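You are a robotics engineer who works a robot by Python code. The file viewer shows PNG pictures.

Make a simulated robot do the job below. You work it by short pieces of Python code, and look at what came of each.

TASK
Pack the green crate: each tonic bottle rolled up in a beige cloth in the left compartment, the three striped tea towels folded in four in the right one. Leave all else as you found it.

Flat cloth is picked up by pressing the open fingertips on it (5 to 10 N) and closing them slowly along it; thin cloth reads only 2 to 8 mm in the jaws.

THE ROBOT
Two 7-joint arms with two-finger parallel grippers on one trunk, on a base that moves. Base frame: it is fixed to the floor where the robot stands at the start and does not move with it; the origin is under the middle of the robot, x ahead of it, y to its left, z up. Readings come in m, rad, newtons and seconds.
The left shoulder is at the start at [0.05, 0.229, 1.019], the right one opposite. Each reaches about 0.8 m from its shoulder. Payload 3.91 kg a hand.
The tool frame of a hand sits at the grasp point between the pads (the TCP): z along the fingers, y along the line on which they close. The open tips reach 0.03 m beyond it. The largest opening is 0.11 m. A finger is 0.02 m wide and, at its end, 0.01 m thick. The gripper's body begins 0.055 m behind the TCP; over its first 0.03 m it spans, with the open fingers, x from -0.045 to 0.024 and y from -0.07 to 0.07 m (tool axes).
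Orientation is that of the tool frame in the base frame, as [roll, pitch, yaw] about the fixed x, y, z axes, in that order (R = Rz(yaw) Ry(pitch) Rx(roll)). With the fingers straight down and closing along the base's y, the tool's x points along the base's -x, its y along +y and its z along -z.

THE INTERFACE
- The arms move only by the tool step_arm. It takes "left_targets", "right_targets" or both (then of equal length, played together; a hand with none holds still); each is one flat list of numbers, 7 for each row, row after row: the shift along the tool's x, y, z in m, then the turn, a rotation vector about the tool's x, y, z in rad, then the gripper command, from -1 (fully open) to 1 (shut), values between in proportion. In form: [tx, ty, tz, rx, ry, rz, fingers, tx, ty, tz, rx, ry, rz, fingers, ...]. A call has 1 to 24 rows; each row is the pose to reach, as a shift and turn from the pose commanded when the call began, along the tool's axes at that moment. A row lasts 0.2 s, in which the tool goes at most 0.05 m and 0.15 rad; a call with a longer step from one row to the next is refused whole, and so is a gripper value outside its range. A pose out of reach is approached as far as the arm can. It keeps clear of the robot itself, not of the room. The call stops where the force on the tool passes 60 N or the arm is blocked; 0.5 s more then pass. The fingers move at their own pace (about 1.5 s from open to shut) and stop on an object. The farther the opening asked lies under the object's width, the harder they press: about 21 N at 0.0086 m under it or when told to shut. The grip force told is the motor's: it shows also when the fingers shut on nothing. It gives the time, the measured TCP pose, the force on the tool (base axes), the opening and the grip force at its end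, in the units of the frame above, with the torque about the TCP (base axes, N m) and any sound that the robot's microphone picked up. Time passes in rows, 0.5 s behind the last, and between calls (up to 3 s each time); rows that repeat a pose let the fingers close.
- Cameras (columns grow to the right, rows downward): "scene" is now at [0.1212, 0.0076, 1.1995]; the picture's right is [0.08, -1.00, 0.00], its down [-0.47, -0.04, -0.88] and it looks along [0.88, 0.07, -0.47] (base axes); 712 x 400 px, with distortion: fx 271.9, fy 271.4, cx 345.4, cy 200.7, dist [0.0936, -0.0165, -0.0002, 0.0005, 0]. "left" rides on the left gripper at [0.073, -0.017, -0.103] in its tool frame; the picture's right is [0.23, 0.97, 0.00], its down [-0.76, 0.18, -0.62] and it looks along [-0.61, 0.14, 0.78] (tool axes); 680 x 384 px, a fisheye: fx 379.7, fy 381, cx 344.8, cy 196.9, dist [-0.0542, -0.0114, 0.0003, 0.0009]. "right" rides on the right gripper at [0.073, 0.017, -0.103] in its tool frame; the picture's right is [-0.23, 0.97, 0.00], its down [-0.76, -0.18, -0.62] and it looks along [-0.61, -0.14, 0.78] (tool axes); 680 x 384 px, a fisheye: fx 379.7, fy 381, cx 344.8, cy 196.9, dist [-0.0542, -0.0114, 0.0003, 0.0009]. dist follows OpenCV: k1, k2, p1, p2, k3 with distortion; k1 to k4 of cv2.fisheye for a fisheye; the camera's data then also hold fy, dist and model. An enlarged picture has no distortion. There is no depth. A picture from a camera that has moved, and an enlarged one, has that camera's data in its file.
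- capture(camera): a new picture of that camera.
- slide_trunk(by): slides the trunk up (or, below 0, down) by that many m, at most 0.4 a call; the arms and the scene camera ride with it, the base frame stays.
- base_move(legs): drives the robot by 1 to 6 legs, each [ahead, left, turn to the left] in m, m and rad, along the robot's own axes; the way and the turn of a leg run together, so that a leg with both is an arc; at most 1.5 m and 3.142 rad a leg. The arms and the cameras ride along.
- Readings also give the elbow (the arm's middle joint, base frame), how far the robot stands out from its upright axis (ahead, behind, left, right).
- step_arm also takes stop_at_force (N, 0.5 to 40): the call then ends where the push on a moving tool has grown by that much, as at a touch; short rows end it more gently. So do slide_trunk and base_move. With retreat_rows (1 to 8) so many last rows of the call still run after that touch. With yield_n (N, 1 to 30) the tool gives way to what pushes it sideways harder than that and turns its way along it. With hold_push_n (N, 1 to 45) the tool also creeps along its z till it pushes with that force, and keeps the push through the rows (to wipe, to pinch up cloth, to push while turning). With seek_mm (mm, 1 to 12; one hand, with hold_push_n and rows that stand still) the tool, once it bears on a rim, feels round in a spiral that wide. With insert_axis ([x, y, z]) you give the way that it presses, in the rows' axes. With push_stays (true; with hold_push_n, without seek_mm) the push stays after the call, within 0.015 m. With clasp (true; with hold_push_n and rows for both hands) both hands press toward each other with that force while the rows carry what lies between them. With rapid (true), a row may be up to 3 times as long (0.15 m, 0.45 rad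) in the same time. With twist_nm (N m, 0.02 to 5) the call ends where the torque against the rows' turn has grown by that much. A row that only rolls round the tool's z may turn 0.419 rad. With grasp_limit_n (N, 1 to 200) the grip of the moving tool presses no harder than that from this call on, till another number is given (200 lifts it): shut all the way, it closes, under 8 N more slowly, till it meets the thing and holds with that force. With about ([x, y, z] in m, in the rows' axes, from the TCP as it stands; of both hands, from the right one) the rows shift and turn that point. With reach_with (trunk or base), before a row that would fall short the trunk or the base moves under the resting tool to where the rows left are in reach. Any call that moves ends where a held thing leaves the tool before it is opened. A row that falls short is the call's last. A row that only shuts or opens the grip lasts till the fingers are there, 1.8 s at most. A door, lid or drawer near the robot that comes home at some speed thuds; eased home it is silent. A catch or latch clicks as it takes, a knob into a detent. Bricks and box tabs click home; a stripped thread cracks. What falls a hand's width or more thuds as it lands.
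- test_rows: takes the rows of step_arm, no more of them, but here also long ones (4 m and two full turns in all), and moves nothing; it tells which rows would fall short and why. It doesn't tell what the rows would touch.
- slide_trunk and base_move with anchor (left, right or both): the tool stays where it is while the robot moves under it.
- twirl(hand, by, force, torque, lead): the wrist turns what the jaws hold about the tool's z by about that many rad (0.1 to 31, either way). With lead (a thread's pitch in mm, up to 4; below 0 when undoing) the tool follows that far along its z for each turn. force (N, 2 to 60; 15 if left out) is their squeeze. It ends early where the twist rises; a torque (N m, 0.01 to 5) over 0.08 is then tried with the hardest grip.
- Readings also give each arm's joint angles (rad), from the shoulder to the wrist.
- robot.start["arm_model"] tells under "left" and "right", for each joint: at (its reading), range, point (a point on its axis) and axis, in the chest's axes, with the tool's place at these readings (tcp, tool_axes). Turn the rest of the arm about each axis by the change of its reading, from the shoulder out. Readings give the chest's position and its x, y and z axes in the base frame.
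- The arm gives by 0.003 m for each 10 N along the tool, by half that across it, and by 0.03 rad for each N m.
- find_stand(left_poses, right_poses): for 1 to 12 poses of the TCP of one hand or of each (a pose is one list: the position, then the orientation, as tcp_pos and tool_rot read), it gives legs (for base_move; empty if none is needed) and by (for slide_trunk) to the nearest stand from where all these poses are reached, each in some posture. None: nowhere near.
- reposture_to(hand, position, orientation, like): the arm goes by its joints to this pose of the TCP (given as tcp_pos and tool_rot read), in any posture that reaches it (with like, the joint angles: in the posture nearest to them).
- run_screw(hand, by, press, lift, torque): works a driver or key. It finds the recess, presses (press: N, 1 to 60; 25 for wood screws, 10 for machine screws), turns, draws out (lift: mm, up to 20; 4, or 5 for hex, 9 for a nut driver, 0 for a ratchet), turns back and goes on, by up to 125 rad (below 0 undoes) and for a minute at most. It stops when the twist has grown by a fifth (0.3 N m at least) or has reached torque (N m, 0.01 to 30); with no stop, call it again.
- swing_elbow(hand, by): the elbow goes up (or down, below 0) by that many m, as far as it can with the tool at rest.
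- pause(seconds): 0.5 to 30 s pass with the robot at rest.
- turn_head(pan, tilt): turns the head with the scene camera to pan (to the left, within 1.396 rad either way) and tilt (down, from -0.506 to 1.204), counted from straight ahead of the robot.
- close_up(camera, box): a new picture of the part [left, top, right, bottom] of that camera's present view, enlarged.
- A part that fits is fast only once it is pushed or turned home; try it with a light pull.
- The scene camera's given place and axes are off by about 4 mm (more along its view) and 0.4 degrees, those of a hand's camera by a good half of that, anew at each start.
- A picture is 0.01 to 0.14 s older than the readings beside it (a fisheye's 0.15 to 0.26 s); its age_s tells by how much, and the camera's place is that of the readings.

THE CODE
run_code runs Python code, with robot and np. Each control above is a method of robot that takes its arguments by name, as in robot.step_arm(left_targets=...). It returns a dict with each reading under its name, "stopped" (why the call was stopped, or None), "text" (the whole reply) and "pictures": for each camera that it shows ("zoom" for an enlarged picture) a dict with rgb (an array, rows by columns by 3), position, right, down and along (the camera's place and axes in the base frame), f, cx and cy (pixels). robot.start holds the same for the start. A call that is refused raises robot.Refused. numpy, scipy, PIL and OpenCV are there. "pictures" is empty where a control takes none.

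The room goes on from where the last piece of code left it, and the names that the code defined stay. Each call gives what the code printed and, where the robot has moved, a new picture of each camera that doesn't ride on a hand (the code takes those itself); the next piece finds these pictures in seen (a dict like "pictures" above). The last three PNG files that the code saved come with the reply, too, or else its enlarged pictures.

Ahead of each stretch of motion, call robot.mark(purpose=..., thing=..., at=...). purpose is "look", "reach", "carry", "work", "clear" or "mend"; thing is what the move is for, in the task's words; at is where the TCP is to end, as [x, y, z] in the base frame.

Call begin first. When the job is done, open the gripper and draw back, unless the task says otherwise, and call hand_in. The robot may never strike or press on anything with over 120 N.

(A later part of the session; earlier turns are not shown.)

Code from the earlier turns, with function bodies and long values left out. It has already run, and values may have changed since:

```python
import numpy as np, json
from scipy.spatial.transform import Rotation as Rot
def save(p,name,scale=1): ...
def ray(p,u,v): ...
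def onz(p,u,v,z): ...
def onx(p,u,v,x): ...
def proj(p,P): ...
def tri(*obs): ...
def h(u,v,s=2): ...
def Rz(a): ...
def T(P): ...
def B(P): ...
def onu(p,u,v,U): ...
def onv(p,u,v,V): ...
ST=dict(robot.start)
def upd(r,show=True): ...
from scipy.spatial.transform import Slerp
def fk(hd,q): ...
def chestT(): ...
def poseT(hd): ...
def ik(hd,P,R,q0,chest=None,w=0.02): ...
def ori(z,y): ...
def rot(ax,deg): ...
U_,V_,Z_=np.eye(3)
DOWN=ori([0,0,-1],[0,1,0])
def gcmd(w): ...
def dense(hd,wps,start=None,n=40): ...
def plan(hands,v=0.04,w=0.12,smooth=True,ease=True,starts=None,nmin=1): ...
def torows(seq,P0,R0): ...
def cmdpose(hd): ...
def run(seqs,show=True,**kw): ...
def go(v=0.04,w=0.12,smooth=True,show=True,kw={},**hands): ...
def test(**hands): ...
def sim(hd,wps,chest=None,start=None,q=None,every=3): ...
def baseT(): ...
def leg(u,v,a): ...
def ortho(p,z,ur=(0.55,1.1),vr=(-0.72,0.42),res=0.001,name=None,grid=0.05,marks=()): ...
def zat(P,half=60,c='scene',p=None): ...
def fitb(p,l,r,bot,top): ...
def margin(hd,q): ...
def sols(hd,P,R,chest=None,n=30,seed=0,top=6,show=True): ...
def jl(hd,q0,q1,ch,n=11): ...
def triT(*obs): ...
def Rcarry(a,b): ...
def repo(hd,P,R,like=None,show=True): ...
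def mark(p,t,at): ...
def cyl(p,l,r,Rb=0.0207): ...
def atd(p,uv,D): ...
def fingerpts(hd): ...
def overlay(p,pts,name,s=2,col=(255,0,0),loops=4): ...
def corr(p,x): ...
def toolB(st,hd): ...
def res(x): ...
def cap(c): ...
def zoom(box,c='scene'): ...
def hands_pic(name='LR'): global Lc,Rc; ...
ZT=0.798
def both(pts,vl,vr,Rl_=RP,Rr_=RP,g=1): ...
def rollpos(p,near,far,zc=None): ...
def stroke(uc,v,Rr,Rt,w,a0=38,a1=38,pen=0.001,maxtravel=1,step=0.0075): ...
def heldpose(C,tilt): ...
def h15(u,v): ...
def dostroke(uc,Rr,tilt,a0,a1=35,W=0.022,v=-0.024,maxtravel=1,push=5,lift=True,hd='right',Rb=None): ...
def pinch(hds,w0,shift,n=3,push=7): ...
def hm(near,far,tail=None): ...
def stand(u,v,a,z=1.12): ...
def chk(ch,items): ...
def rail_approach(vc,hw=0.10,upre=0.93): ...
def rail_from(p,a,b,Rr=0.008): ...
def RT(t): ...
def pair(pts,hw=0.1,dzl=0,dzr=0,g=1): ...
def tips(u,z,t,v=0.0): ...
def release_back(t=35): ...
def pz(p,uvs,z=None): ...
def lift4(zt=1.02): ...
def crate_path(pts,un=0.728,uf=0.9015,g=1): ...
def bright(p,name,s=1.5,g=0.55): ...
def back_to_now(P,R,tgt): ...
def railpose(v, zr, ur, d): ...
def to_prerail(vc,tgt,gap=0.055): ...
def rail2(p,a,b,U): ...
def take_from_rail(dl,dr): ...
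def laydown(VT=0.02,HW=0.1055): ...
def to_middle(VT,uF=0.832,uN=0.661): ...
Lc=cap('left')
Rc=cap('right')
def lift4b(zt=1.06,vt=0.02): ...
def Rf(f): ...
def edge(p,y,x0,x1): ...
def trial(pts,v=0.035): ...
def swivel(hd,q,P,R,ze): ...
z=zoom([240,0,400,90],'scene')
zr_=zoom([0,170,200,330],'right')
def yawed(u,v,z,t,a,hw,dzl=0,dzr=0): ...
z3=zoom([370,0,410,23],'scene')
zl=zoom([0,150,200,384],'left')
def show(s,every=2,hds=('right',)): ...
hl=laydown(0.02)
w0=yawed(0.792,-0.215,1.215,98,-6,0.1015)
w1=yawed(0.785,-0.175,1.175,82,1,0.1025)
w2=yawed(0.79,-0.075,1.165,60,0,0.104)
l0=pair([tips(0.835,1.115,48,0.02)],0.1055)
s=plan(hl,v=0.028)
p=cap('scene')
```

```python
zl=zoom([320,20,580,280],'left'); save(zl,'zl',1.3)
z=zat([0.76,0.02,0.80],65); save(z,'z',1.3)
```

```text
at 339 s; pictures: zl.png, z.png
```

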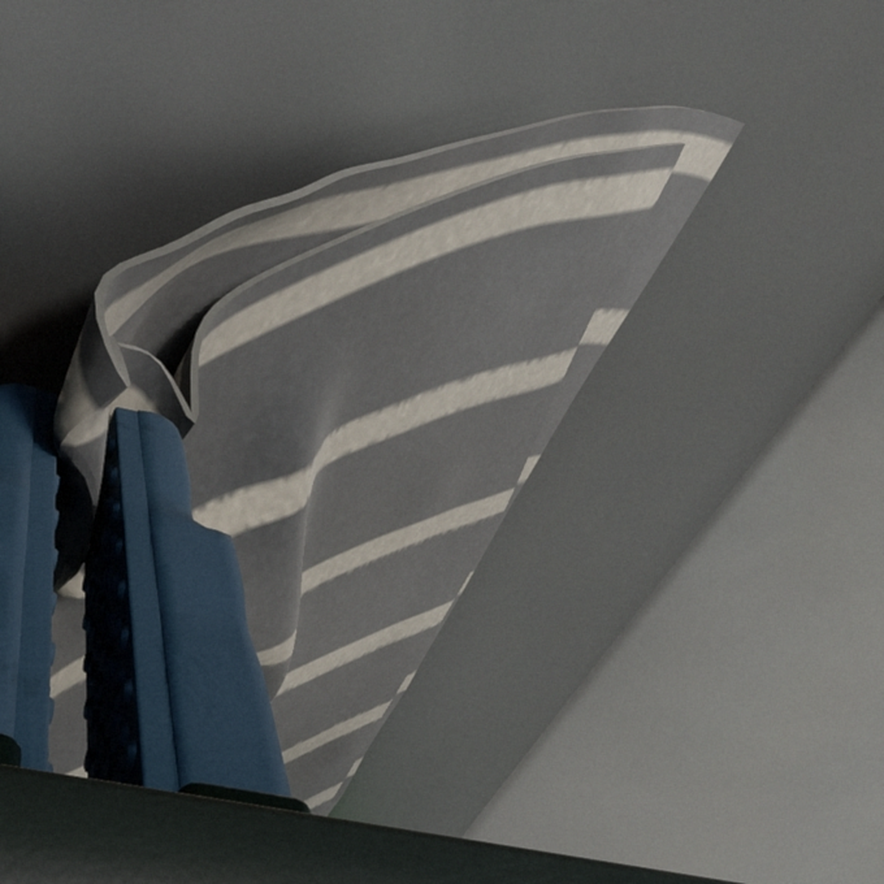

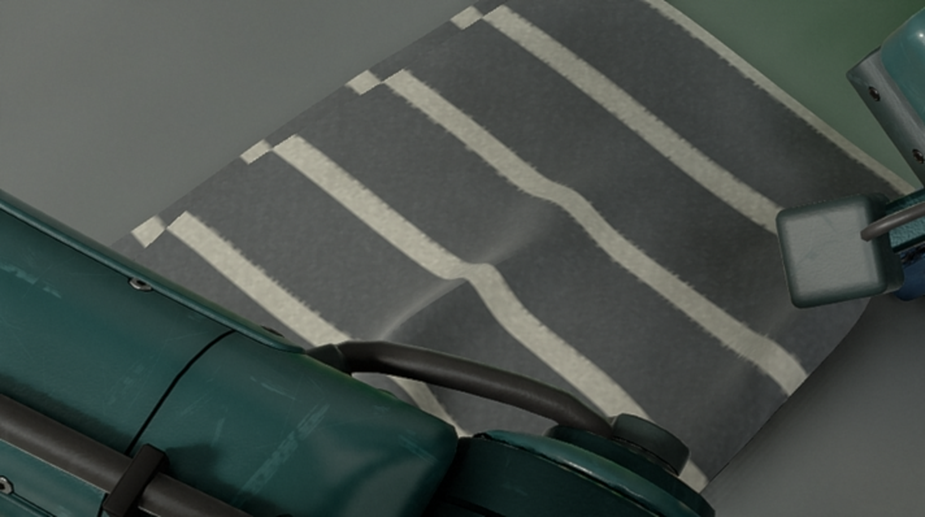

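```python
print(pz(zl,[(743/1.3,124/1.3),(685/1.3,144/1.3)])); print(pz(Rc,[(552,50),(557,35)]))
sq,s2,t=to_middle(0.03,uF=0.832,uN=0.661)
show(s2,2,('right',))
```

```text
[[0.8398 0.1821 0.8   ]
 [0.8175 0.1766 0.8   ]]
[[ 0.8534 -0.107   0.8   ]
 [ 0.8642 -0.0967  0.8   ]]
TEST: every row is in reach
0 [ 0.605 -0.085  0.888] elb [ 0.272 -0.23   1.179] [ 1.69  0.49 -2.07  1.91  1.04 -0.69  2.46] 0.000
2 [ 0.609 -0.081  0.912] elb [ 0.284 -0.223  1.199] [ 1.76  0.44 -2.02  1.82  1.47 -0.79  2.  ] 0.000
4 [ 0.613 -0.077  0.919] elb [ 0.301 -0.215  1.2  ] [ 1.76  0.39 -1.98  1.72  1.64 -0.91  1.69] 0.000
6 [ 0.618 -0.073  0.922] elb [ 0.319 -0.205  1.201] [ 1.76  0.32 -1.95  1.64  1.72 -1.03  1.43] 0.000
8 [ 0.623 -0.068  0.924] elb [ 0.34  -0.191  1.202] [ 1.75  0.24 -1.94  1.55  1.77 -1.14  1.21] 0.000
10 [ 0.629 -0.061  0.925] elb [ 0.363 -0.174  1.202] [ 1.75  0.15 -1.94  1.46  1.8  -1.25  1.01] 0.000
12 [ 0.64  -0.037  0.916] elb [ 0.38  -0.16   1.195] [ 1.73  0.08 -1.93  1.43  1.78 -1.26  0.83] 0.000
14 [0.653 0.003 0.891] elb [ 0.404 -0.136  1.176] [ 1.67 -0.03 -1.93  1.37  1.75 -1.24  0.67] 0.000
16 [0.661 0.03  0.85 ] elb [ 0.421 -0.114  1.15 ] [ 1.58 -0.12 -1.97  1.3   1.7  -1.19  0.61] 0.000
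at 339 s; pictures: scene
```

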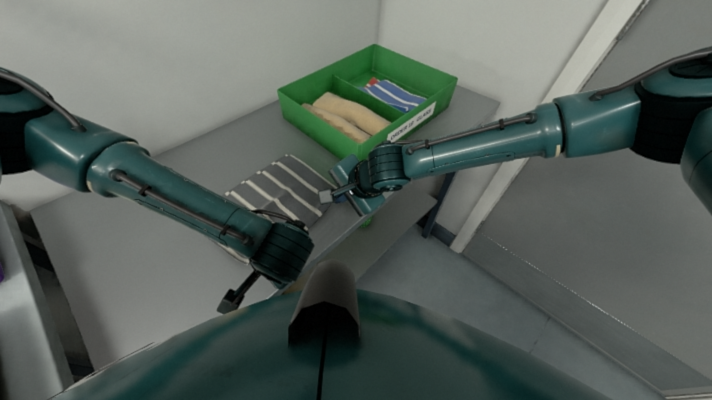

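```python
mark('clear','grey striped tea towel',[0.595,0.125,0.875])
r=run(sq,show=False)
mark('reach','grey striped tea towel',[0.832,0.03,0.835])
r=run(s2)
hands_pic(); save(Lc,'L',1.5); save(Rc,'R',1.5)
p=cap('scene'); ortho(p,ZT+0.003,(0.55,1.0),(-0.3,0.3),0.0008,'o')
```

```text
L tcpT [0.832  0.0296 0.8488] w 0.0405 g 0.1 F [-0.2, 0.4, 0.0] elbT [0.7869 0.3143 1.1232] q [1.468, 0.607, -1.784, 1.297, 1.569, -1.286, 1.475]
R tcpT [0.661  0.03   0.8488] w 0.0387 g 0.0 F [-0.2, -0.1, 0.1] elbT [ 0.4228 -0.1111  1.1572] q [1.609, -0.138, -2.014, 1.29, 1.745, -1.154, 0.6]
t 344.7 stopped: None
  | left joints allow a turn about the tool's z of: [4.363, -1.396] / right joints allow a turn about the tool's z of: [2.443, -3.491] / stops so far: 1
at 345 s; pictures: scene, L.png, R.png, o.png
```

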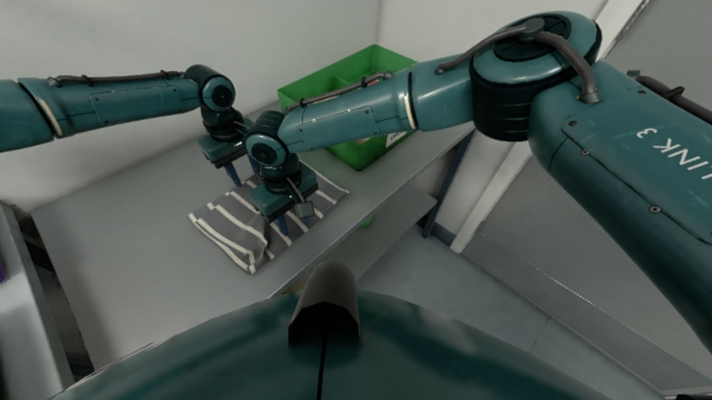

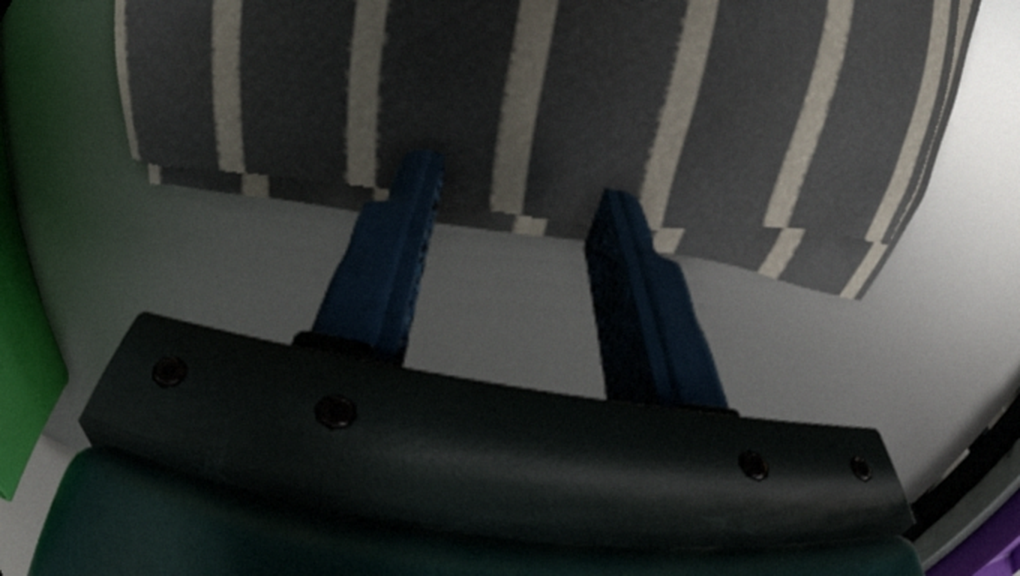

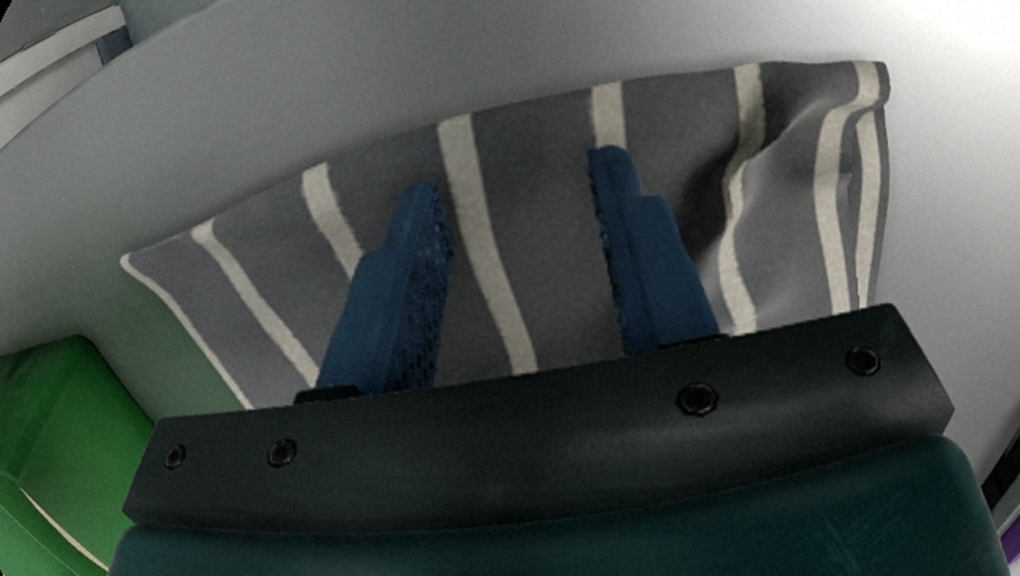

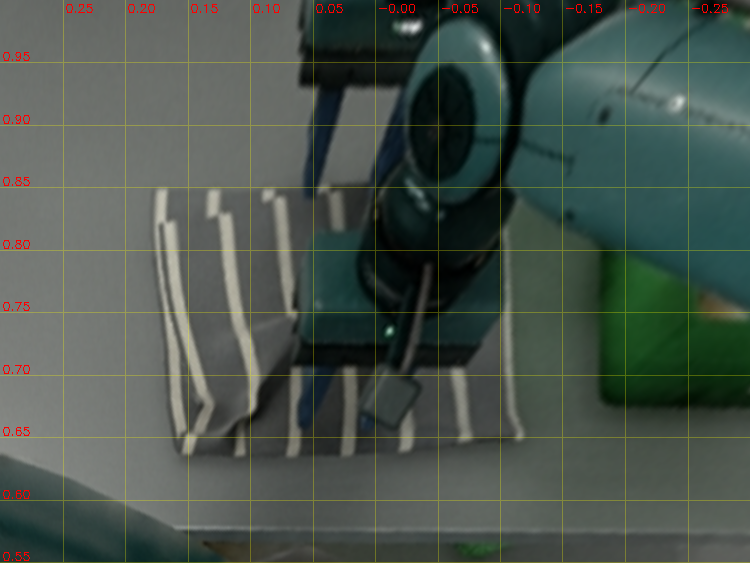

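```python
A=pz(Lc,[(x/1.5,y/1.5) for x,y in [(133,157),(888,245),(150,183),(860,299),(507,213),(530,234)]]); print(A,A[:4,1].mean())
Bq=pz(Rc,[(x/1.5,y/1.5) for x,y in [(121,260),(887,65),(455,118)]],ZT+0.005); print(Bq,Bq[:2,1].mean())
```

```text
[[ 0.8476 -0.1036  0.8   ]
 [ 0.8217  0.1712  0.8   ]
 [ 0.8573 -0.0965  0.8   ]
 [ 0.8479  0.1733  0.8   ]
 [ 0.8465  0.0298  0.8   ]
 [ 0.8523  0.0384  0.8   ]] 0.036069770498552596
[[ 0.6535 -0.128   0.803 ]
 [ 0.6418  0.153   0.803 ]
 [ 0.6407  0.0172  0.803 ]] 0.012485405373213576
at 345 s; pictures: none, as the robot has not moved
```

```python
PF=np.array([0.838,0.035,0.835]); PN=np.array([0.6635,0.020,0.835])
g=gcmd(0.04)
sq={}
for hd,Pt in(('left',PF),('right',PN)):
    P,R=poseT(hd); sq[hd]=[((P+Pt)/2,DOWN,g)]+[(Pt,DOWN,g)]*4
r=run(sq,hold_push_n=8)
if ST['left_wrist_force'][2]>4 and ST['right_wrist_force'][2]>4:
    r=pinch(['left','right'],0.04,dict(left=0*U_,right=0*U_),n=5,push=8)
hands_pic()
```

```text
L tcpT [0.8374 0.0341 0.8304] w 0.0405 g 0.1 F [-1.6, 0.9, 9.6] elbT [0.7859 0.3147 1.1133] q [1.431, 0.604, -1.787, 1.265, 1.545, -1.253, 1.457]
R tcpT [0.6639 0.0207 0.8312] w 0.0385 g 0.0 F [0.2, 0.9, 8.6] elbT [ 0.4231 -0.1099  1.1439] q [1.566, -0.141, -2.03, 1.243, 1.719, -1.136, 0.571]
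t 345.9 stopped: None
  | left joints allow a turn about the tool's z of: [4.363, -1.396] / right joints allow a turn about the tool's z of: [2.443, -3.491] / stops so far: 1
L tcpT [0.8379 0.0344 0.8304] w 0.0044 g 3.1 F [-0.2, -0.4, 8.1] elbT [0.7858 0.3156 1.1129] q [1.429, 0.607, -1.784, 1.269, 1.541, -1.253, 1.461]
R tcpT [0.6641 0.0186 0.8309] w 0.0035 g 2.0 F [0.5, -1.4, 8.3] elbT [ 0.4229 -0.1121  1.1441] q [1.566, -0.134, -2.03, 1.25, 1.71, -1.133, 0.583]
t 353.3 stopped: None
  | left joints allow a turn about the tool's z of: [4.363, -1.571] / right joints allow a turn about the tool's z of: [2.443, -3.491] / stops so far: 1
at 353 s; pictures: scene, LR.png
```

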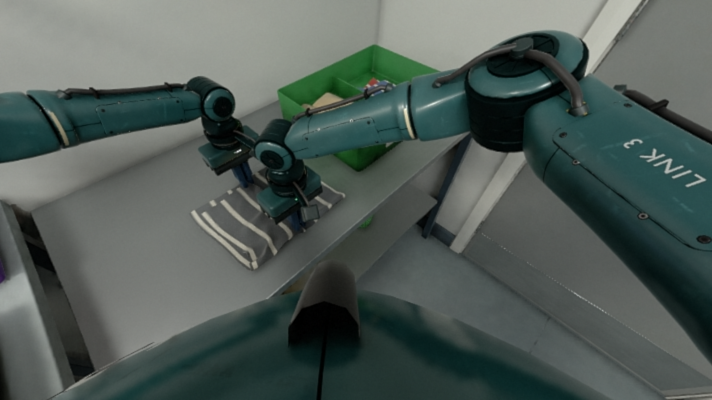

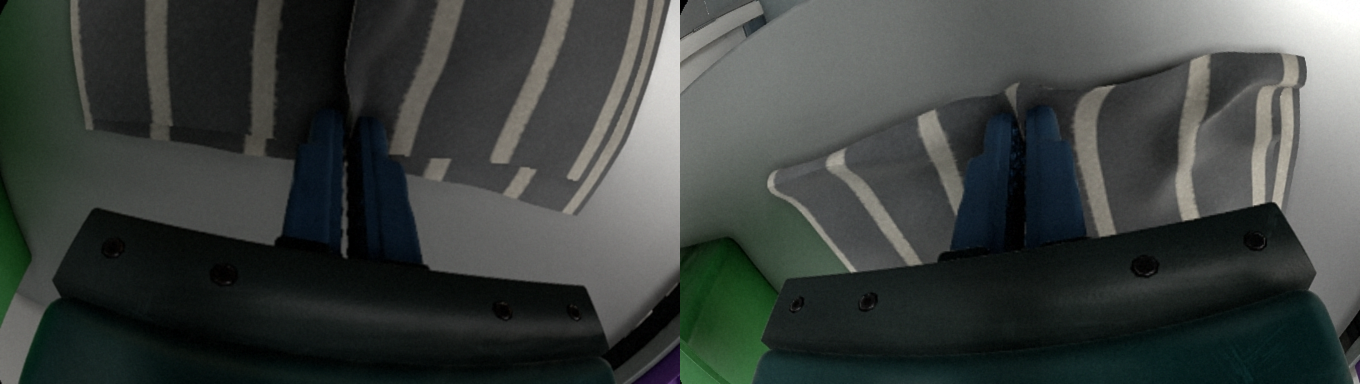

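```python
print('now bottom',pz(Lc,[(160,138),(255,155),(433,179),(512,196),(571,213)])[:,:2])
print('now top',pz(Lc,[(86,119),(160,124),(265,136),(400,155),(502,162),(574,179)])[:,:2])
zl=zoom([250,60,470,220],'left'); bright(zl,'zl',1.4,0.6)
z=zat([0.845,0.035,0.81],30); bright(z,'z',1.3,0.7)
```

```text
now bottom [[ 0.8563 -0.045 ]
 [ 0.8565 -0.0004]
 [ 0.8509  0.0768]
 [ 0.8504  0.1195]
 [ 0.852   0.1629]]
now top [[ 0.8522 -0.088 ]
 [ 0.8491 -0.0447]
 [ 0.8464  0.0029]
 [ 0.8427  0.0587]
 [ 0.8341  0.1048]
 [ 0.8318  0.1502]]
at 353 s; pictures: zl.png, z.png
```

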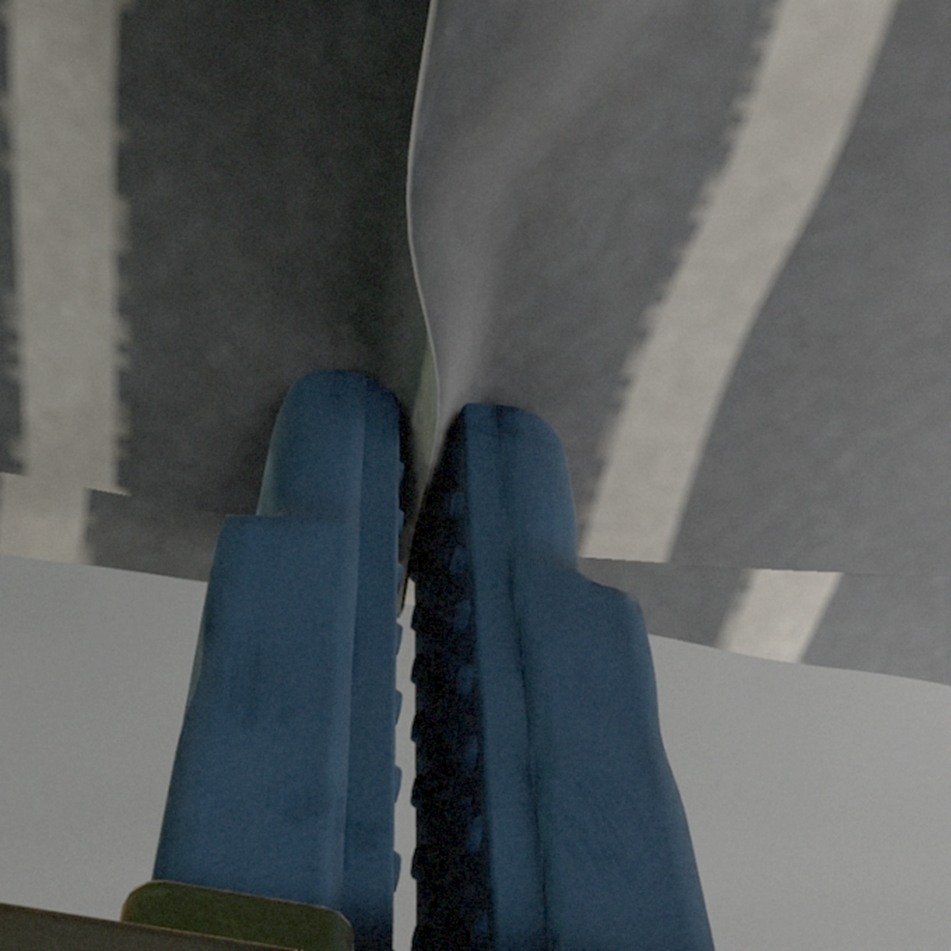

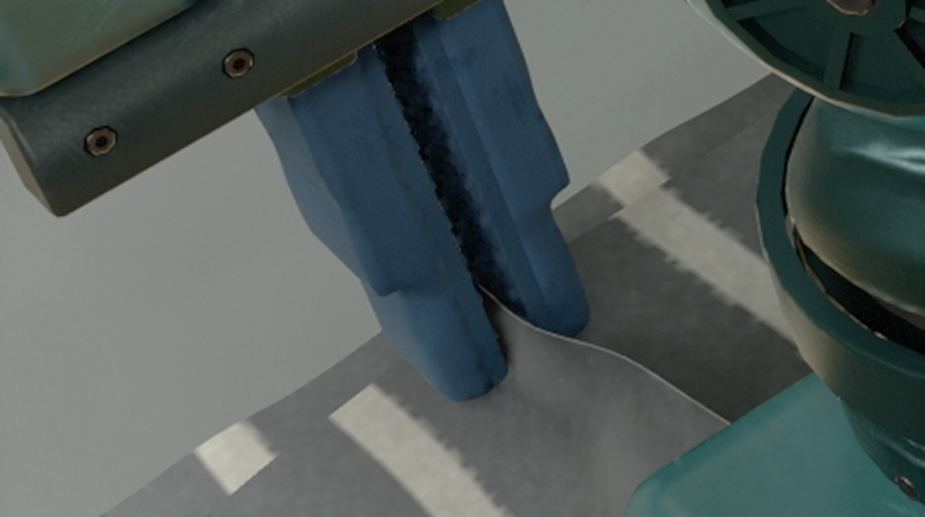

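```python
mark('work','grey striped tea towel',[0.84,0.027,1.06])
P0={hd:poseT(hd)[0] for hd in('left','right')}
sq={hd:[(P0[hd]+[0,0,d],DOWN,1) for d in(0.002,0.004,0.008,0.016,0.026,0.033)] for hd in P0}
r=run(sq)
hands_pic()
z=zat([0.845,0.06,0.82],45); bright(z,'z',1.3,0.7)
```

```text
L tcpT [0.8383 0.0352 0.8595] w 0.0024 g 21.1 F [-0.2, 0.2, -0.2] elbT [0.7884 0.3203 1.1251] q [1.475, 0.628, -1.759, 1.306, 1.562, -1.321, 1.468]
R tcpT [0.6639 0.0196 0.8607] w 0.0022 g 20.4 F [-0.4, -0.1, 0.1] elbT [ 0.4192 -0.1166  1.158 ] q [1.611, -0.117, -1.977, 1.274, 1.749, -1.197, 0.562]
t 354.9 stopped: None
  | left joints allow a turn about the tool's z of: [4.363, -1.396] / right joints allow a turn about the tool's z of: [2.443, -3.491] / stops so far: 1
at 355 s; pictures: scene, LR.png, z.png
```

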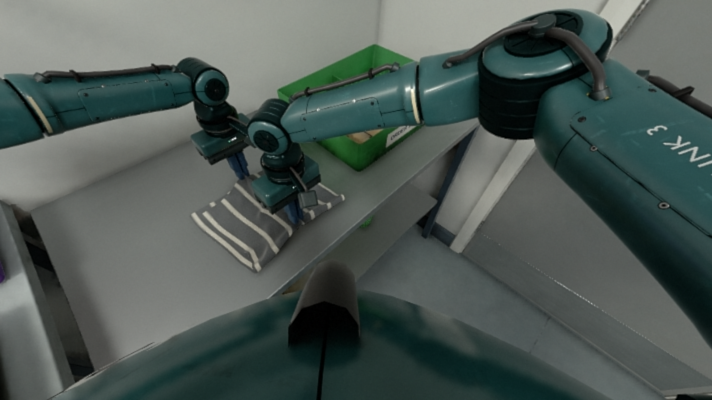

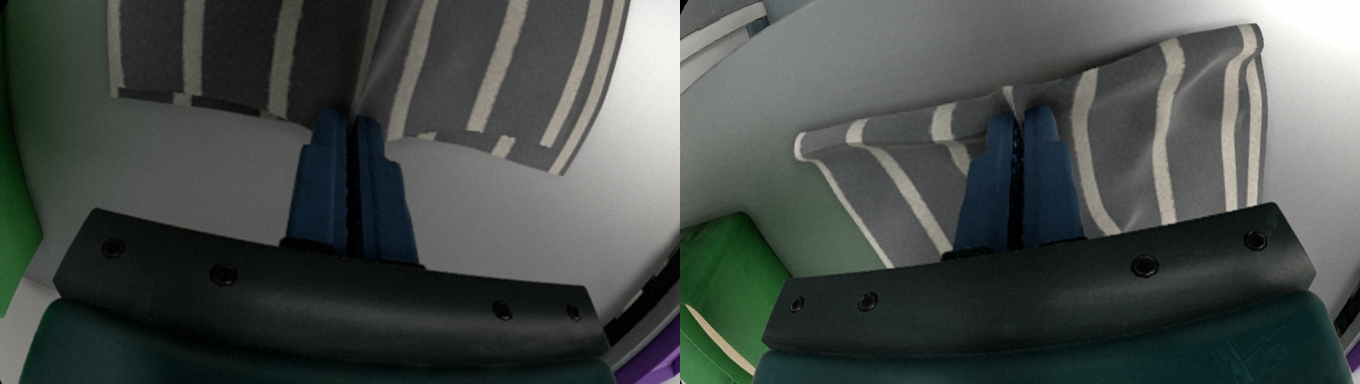

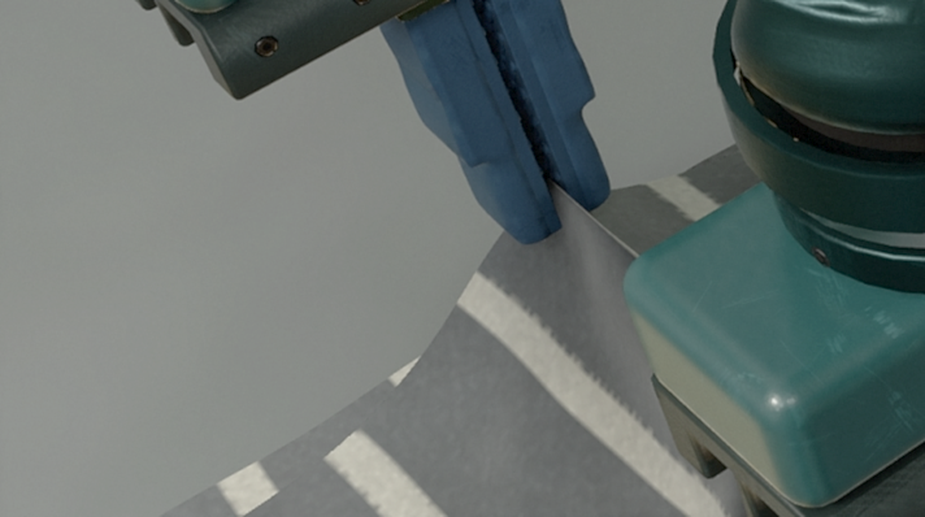

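```python
print('now bottom',pz(Lc,[(115,97),(182,105),(268,117),(427,138),(499,156),(555,174)])[:,:2])
zl=zoom([230,40,470,200],'left'); bright(zl,'zl',1.4,0.6)
zr_=zoom([100,20,420,280],'right'); bright(zr_,'zr',1.4,0.7)
```

```text
now bottom [[ 0.8535 -0.0851]
 [ 0.8533 -0.0436]
 [ 0.8524  0.0011]
 [ 0.8462  0.0791]
 [ 0.8459  0.1219]
 [ 0.847   0.1647]]
at 355 s; pictures: zl.png, zr.png
```

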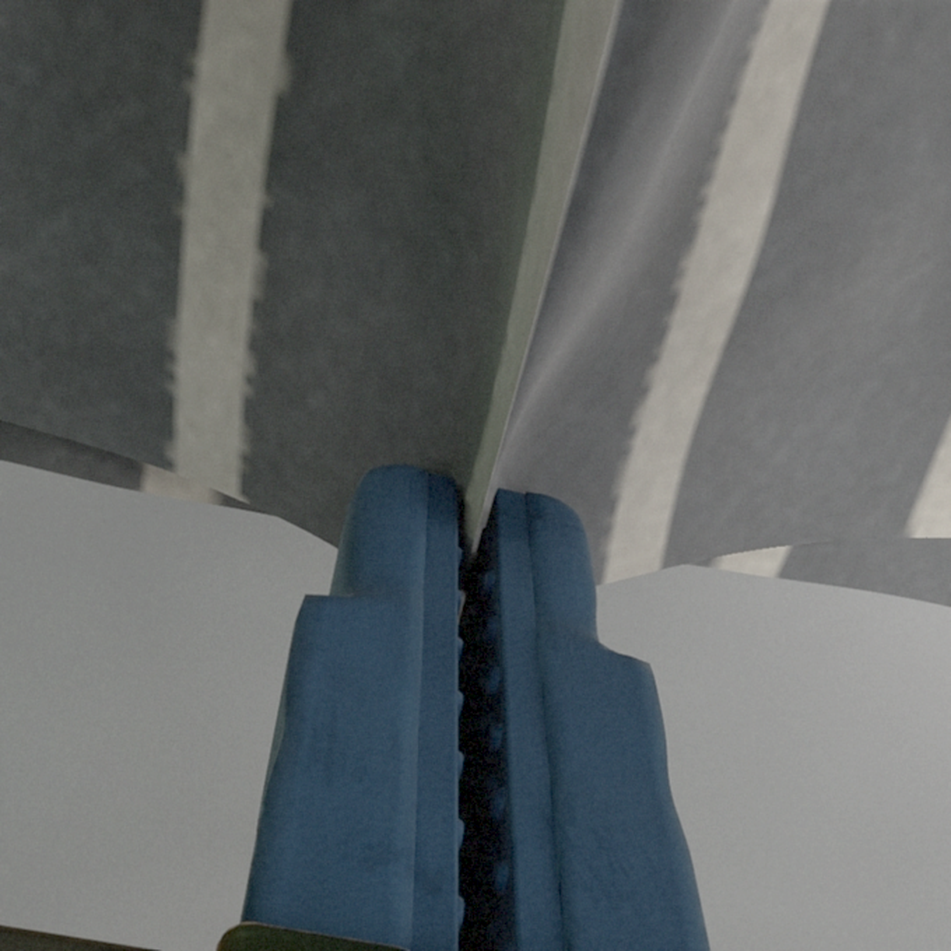

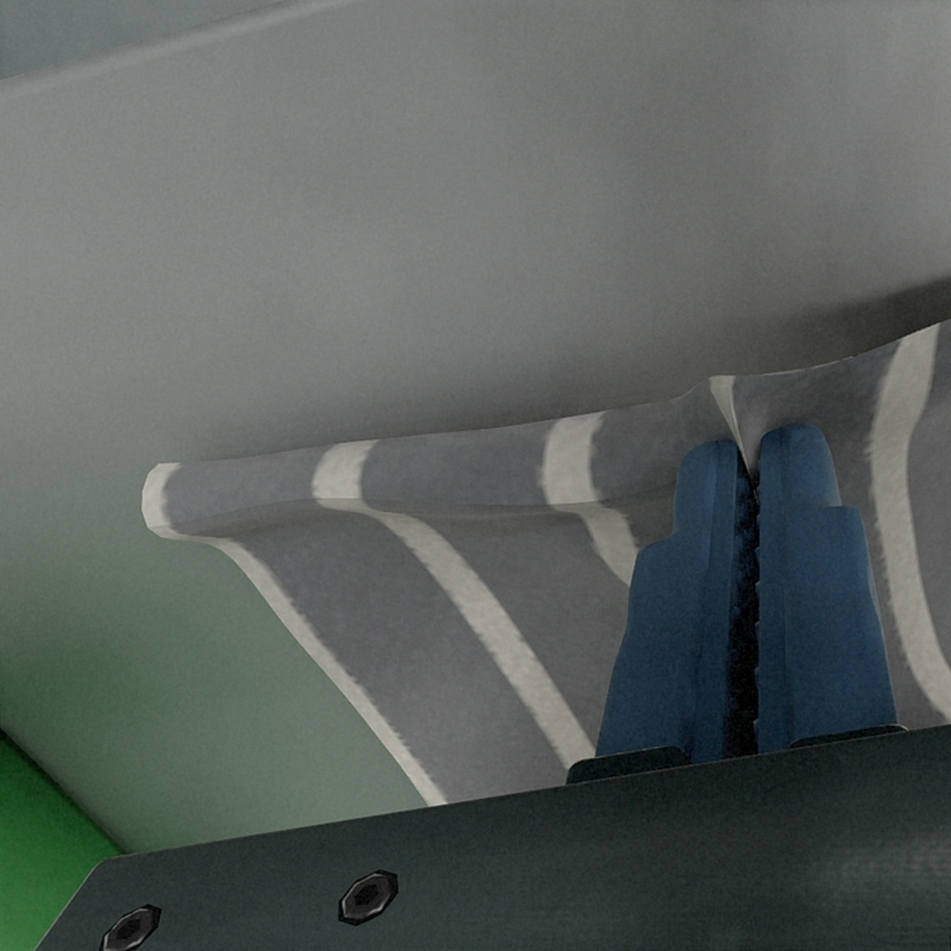

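```python
mark('mend','grey striped tea towel',[0.838,0.036,0.83])
PL_,_=poseT('left');PR_,_=poseT('right')
Rt=rot(V_,6)@DOWN
Ld=np.array([0.830,0.0358,0.834]); Rd=np.array([0.656,0.0196,0.834])
sq={'left':[],'right':[]}
for f in(0.25,0.6,0.9,1):
    sq['left'].append((PL_+(Ld-PL_)*f,DOWN,1)); sq['right'].append((PR_+(Rd-PR_)*f,DOWN,1))
sq['left']+=[(Ld+[0,0,0.001],DOWN,gcmd(0.016)),(Ld+[0.001,0,0.004],rot(V_,2)@DOWN,gcmd(0.03)),(Ld+[0.005,0,0.007],rot(V_,5)@DOWN,gcmd(0.038)),(Ld+[0.008,0,0.008],Rt,gcmd(0.038))]
sq['right']+=[(Rd,DOWN,1)]*4
r=run(sq)
hands_pic()
zl=zoom([200,40,500,240],'left'); bright(zl,'zl',1.4,0.6)
z=zat([0.845,0.05,0.81],36); bright(z,'z',1.3,0.7)
```

```text
L tcpT [0.838  0.0357 0.8415] w 0.0383 g 0.0 F [-0.4, 0.3, 0.1] elbT [0.786  0.3167 1.1102] q [1.414, 0.611, -1.716, 1.204, 1.637, -1.325, 1.356]
R tcpT [0.656  0.0198 0.8343] w 0.0022 g 21.0 F [-0.1, -0.3, 0.4] elbT [ 0.418  -0.1187  1.1449] q [1.569, -0.11, -2.012, 1.295, 1.695, -1.15, 0.597]
t 357.0 stopped: None
  | left joints allow a turn about the tool's z of: [4.363, -1.571] / right joints allow a turn about the tool's z of: [2.443, -3.491] / stops so far: 1
at 357 s; pictures: scene, LR.png, zl.png, z.png
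```

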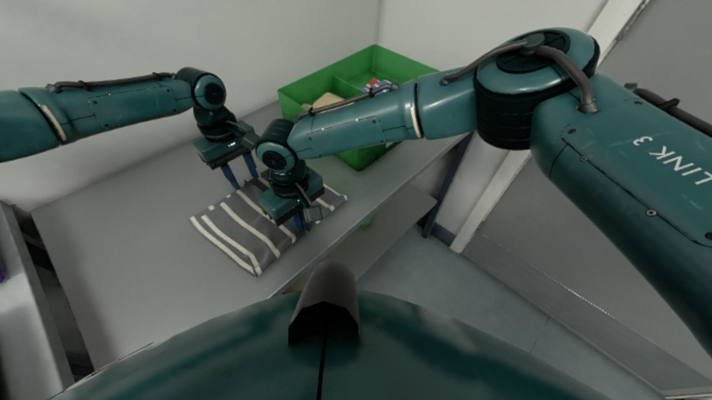

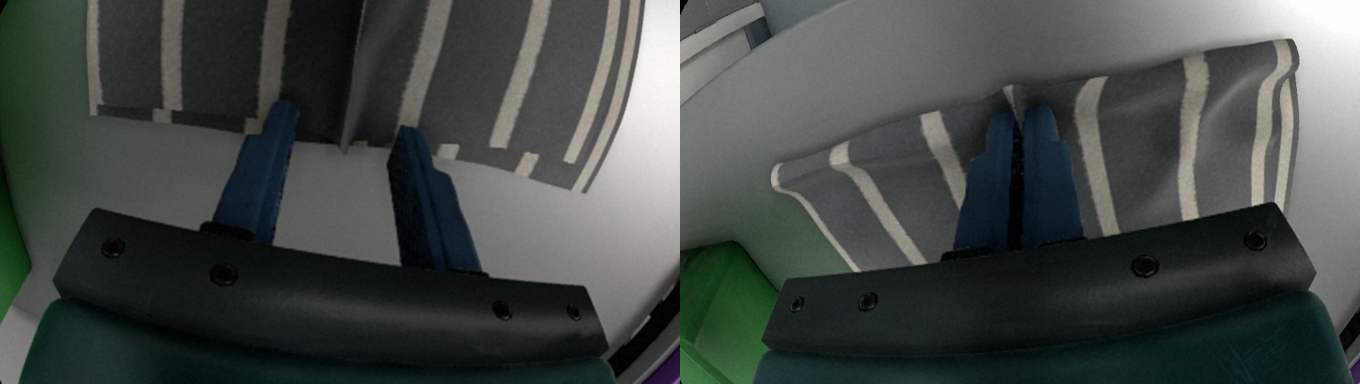

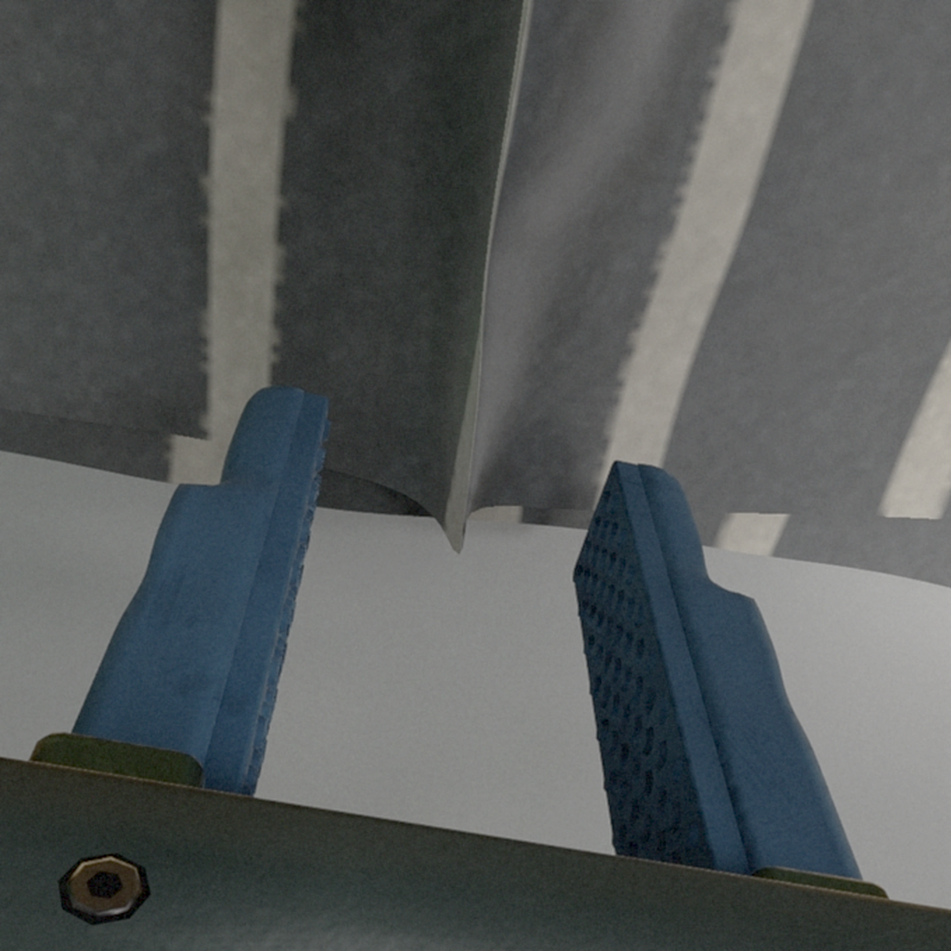

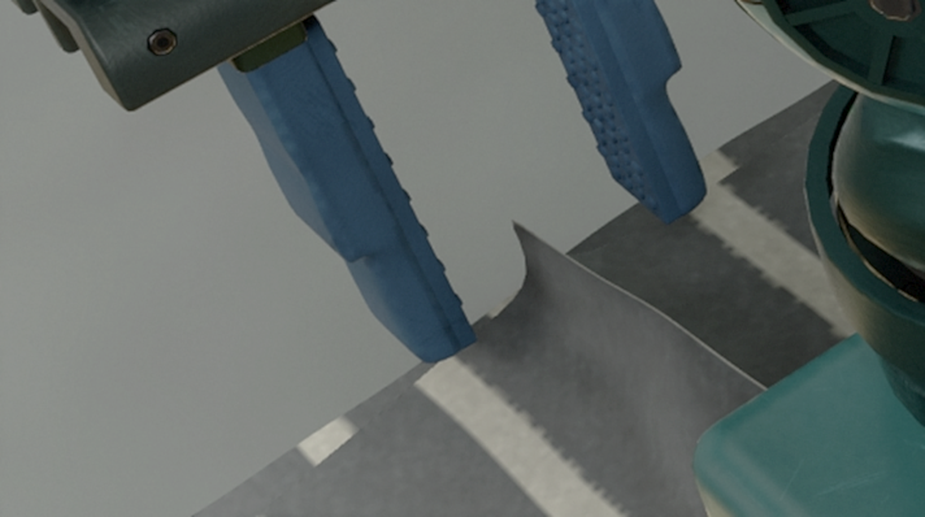

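```python
f=lambda L:[(x/1.4,y/1.4) for x,y in L]
print('bottom hem',pz(zl,f([(170,482),(330,511),(505,523),(590,528),(745,552)]),ZT+0.001)[:,:2])
print('top hem',pz(zl,f([(207,438),(335,470),(530,507),(595,511),(755,514)]),ZT+0.002)[:,:2])
print('ridge end',triT((zl,459/1.4,552/1.4),(z,514/1.3,220/1.3)))
print('bottom stripes',pz(Lc,[(161,122),(252,134),(448,158),(524,174),(579,191)])[:,:2])
print('top stripes',pz(Lc,[(95,105),(173,109),(267,115),(407,143),(497,148),(569,163)])[:,:2])
P,R=poseT('left'); print('tip',P+0.03*R[:,2])
```

```text
bottom hem [[ 0.8486 -0.0063]
 [ 0.8483  0.0185]
 [ 0.8445  0.0459]
 [ 0.8425  0.0594]
 [ 0.8414  0.0853]]
top hem [[ 0.8399 -0.0012]
 [ 0.8409  0.0182]
 [ 0.8406  0.0489]
 [ 0.8391  0.0591]
 [ 0.8343  0.084 ]]
ridge end (array([0.844 , 0.0381, 0.8137]), [0.0002, 0.0002])
bottom stripes [[ 0.8486 -0.0472]
 [ 0.8476 -0.0028]
 [ 0.8407  0.0857]
 [ 0.8392  0.1291]
 [ 0.8402  0.1717]]
top stripes [[ 0.8442 -0.0869]
 [ 0.8414 -0.0411]
 [ 0.8376  0.0027]
 [ 0.8379  0.0646]
 [ 0.8298  0.1079]
 [ 0.8263  0.1544]]
tip [0.8349 0.0357 0.8117]
at 357 s; pictures: none, as the robot has not moved
```

```python
Rt=rot(Z_,6)@rot(V_,10)@DOWN
Pt=np.array([0.8348,0.040,0.806])-0.03*Rt[:,2]
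P,R=poseT('left'); g=gcmd(0.04)
Rm=Slerp([0,1],Rot.from_matrix([R,Rt]))(0.6).as_matrix()
r=run({'left':[((P+Pt)/2+[0,0,0.002],Rm,g),(Pt+[0,0,0.001],Rt,g)]+[(Pt,Rt,g)]*4},hold_push_n=9)
hands_pic(); zl=zoom([200,40,500,240],'left'); bright(zl,'zl',1.4,0.6)
z=zat([0.845,0.05,0.81],36); bright(z,'z',1.3,0.7)
```

```text
L tcpT [0.8388 0.0392 0.8311] w 0.0383 g 0.0 F [0.2, 0.7, 9.5] elbT [0.7842 0.3197 1.1   ] q [1.372, 0.614, -1.684, 1.15, 1.691, -1.319, 1.393]
R tcpT [0.6557 0.0196 0.8339] w 0.0022 g 21.1 F [-0.3, -0.1, 0.6] elbT [ 0.4181 -0.1175  1.1451] q [1.567, -0.11, -2.012, 1.293, 1.693, -1.148, 0.593]
t 358.3 stopped: None
  | left joints allow a turn about the tool's z of: [4.363, -1.571] / stops so far: 1
at 358 s; pictures: scene, LR.png, zl.png, z.png
```

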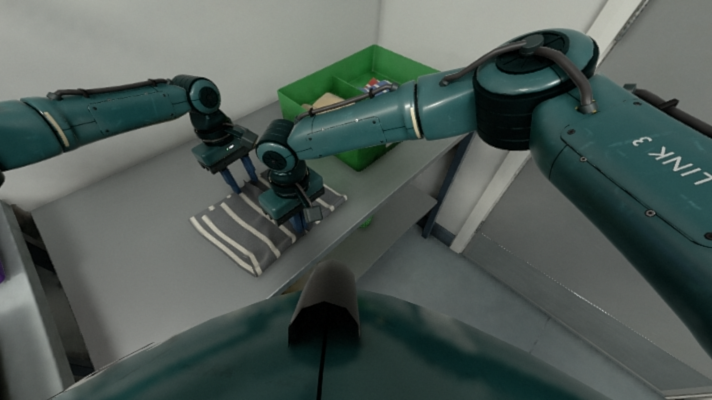

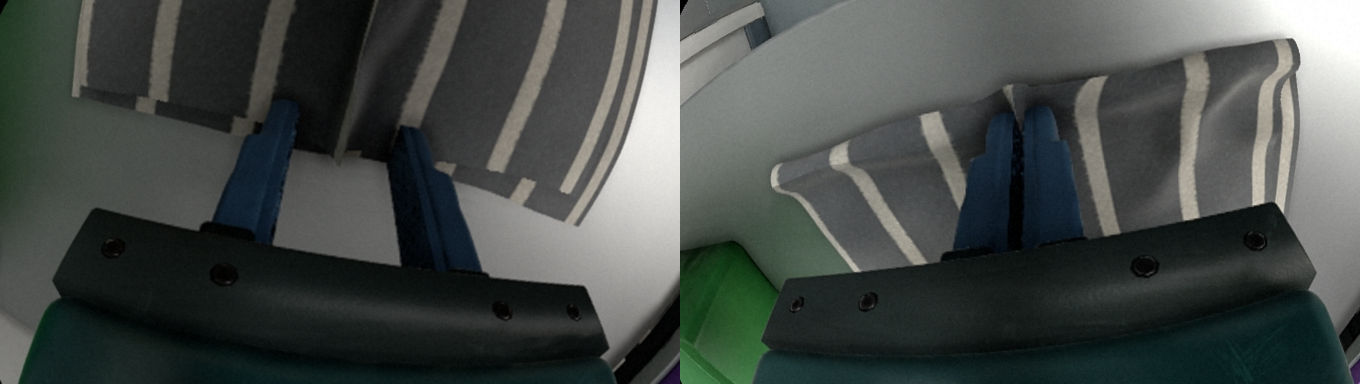

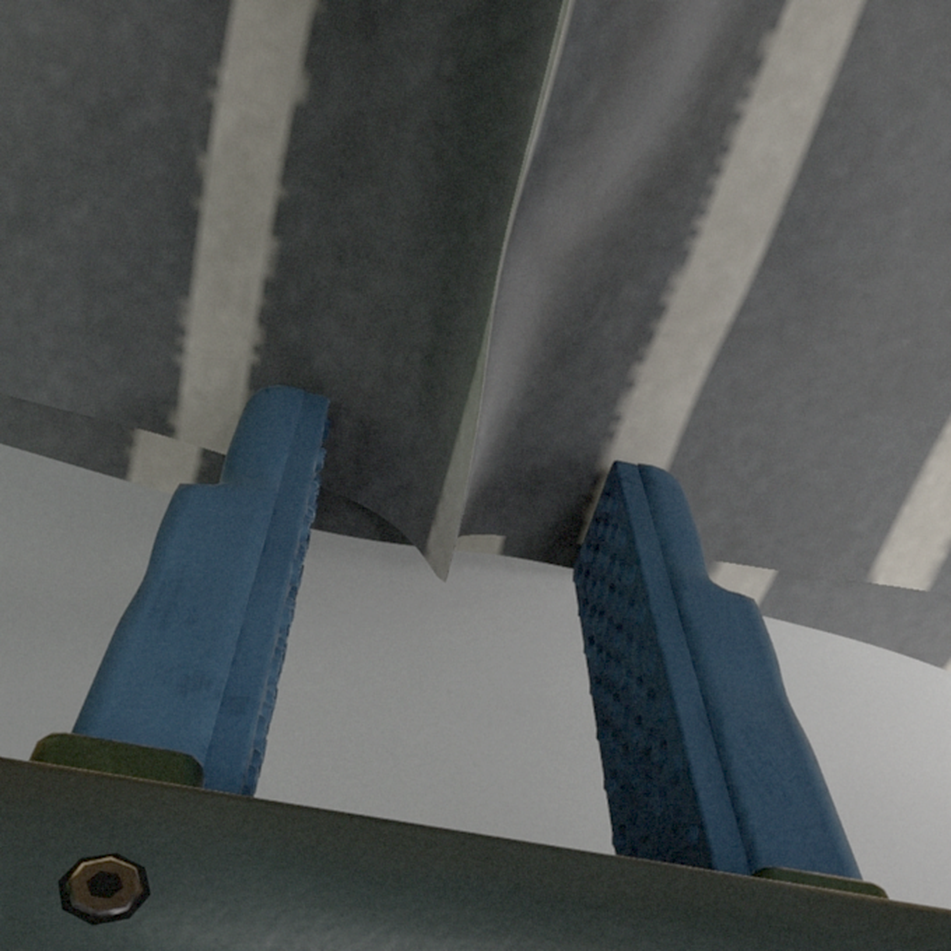

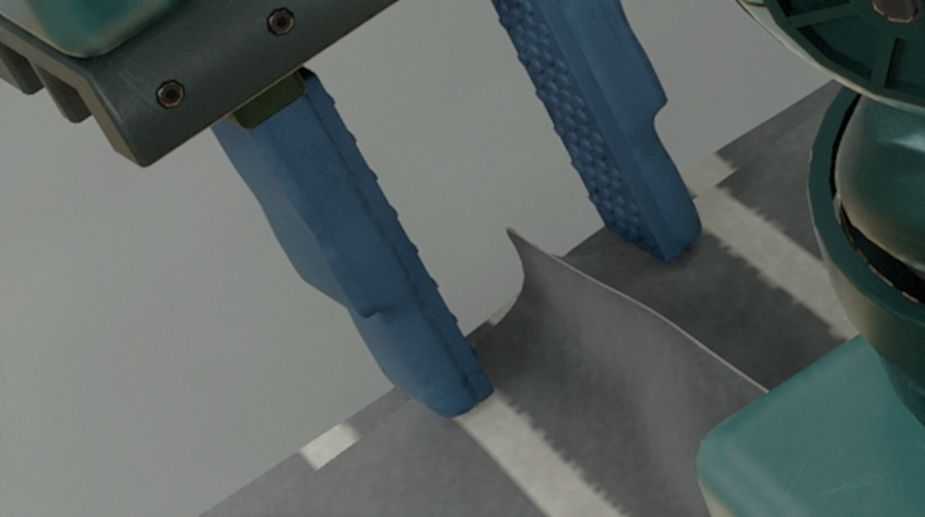

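```python
P,R=poseT('left')
r=run({'left':[(P,R,gcmd(w)) for w in(0.033,0.028,0.023)]},hold_push_n=9)
hands_pic(); zl=zoom([200,40,500,240],'left'); bright(zl,'zl',1.4,0.6)
z=zat([0.845,0.05,0.81],36); bright(z,'z',1.3,0.7)
```

```text
L tcpT [0.8387 0.0397 0.8311] w 0.0229 g 0.1 F [-0.1, 1.2, 9.5] elbT [0.7842 0.3197 1.1   ] q [1.37, 0.616, -1.681, 1.148, 1.693, -1.323, 1.389]
R tcpT [0.6559 0.0195 0.8342] w 0.0022 g 20.6 F [-0.2, -0.1, 0.5] elbT [ 0.418  -0.1184  1.1448] q [1.567, -0.11, -2.012, 1.293, 1.693, -1.148, 0.595]
t 359.7 stopped: None
  | left joints allow a turn about the tool's z of: [4.363, -1.571] / stops so far: 1
at 360 s; pictures: scene, LR.png, zl.png, z.png
```

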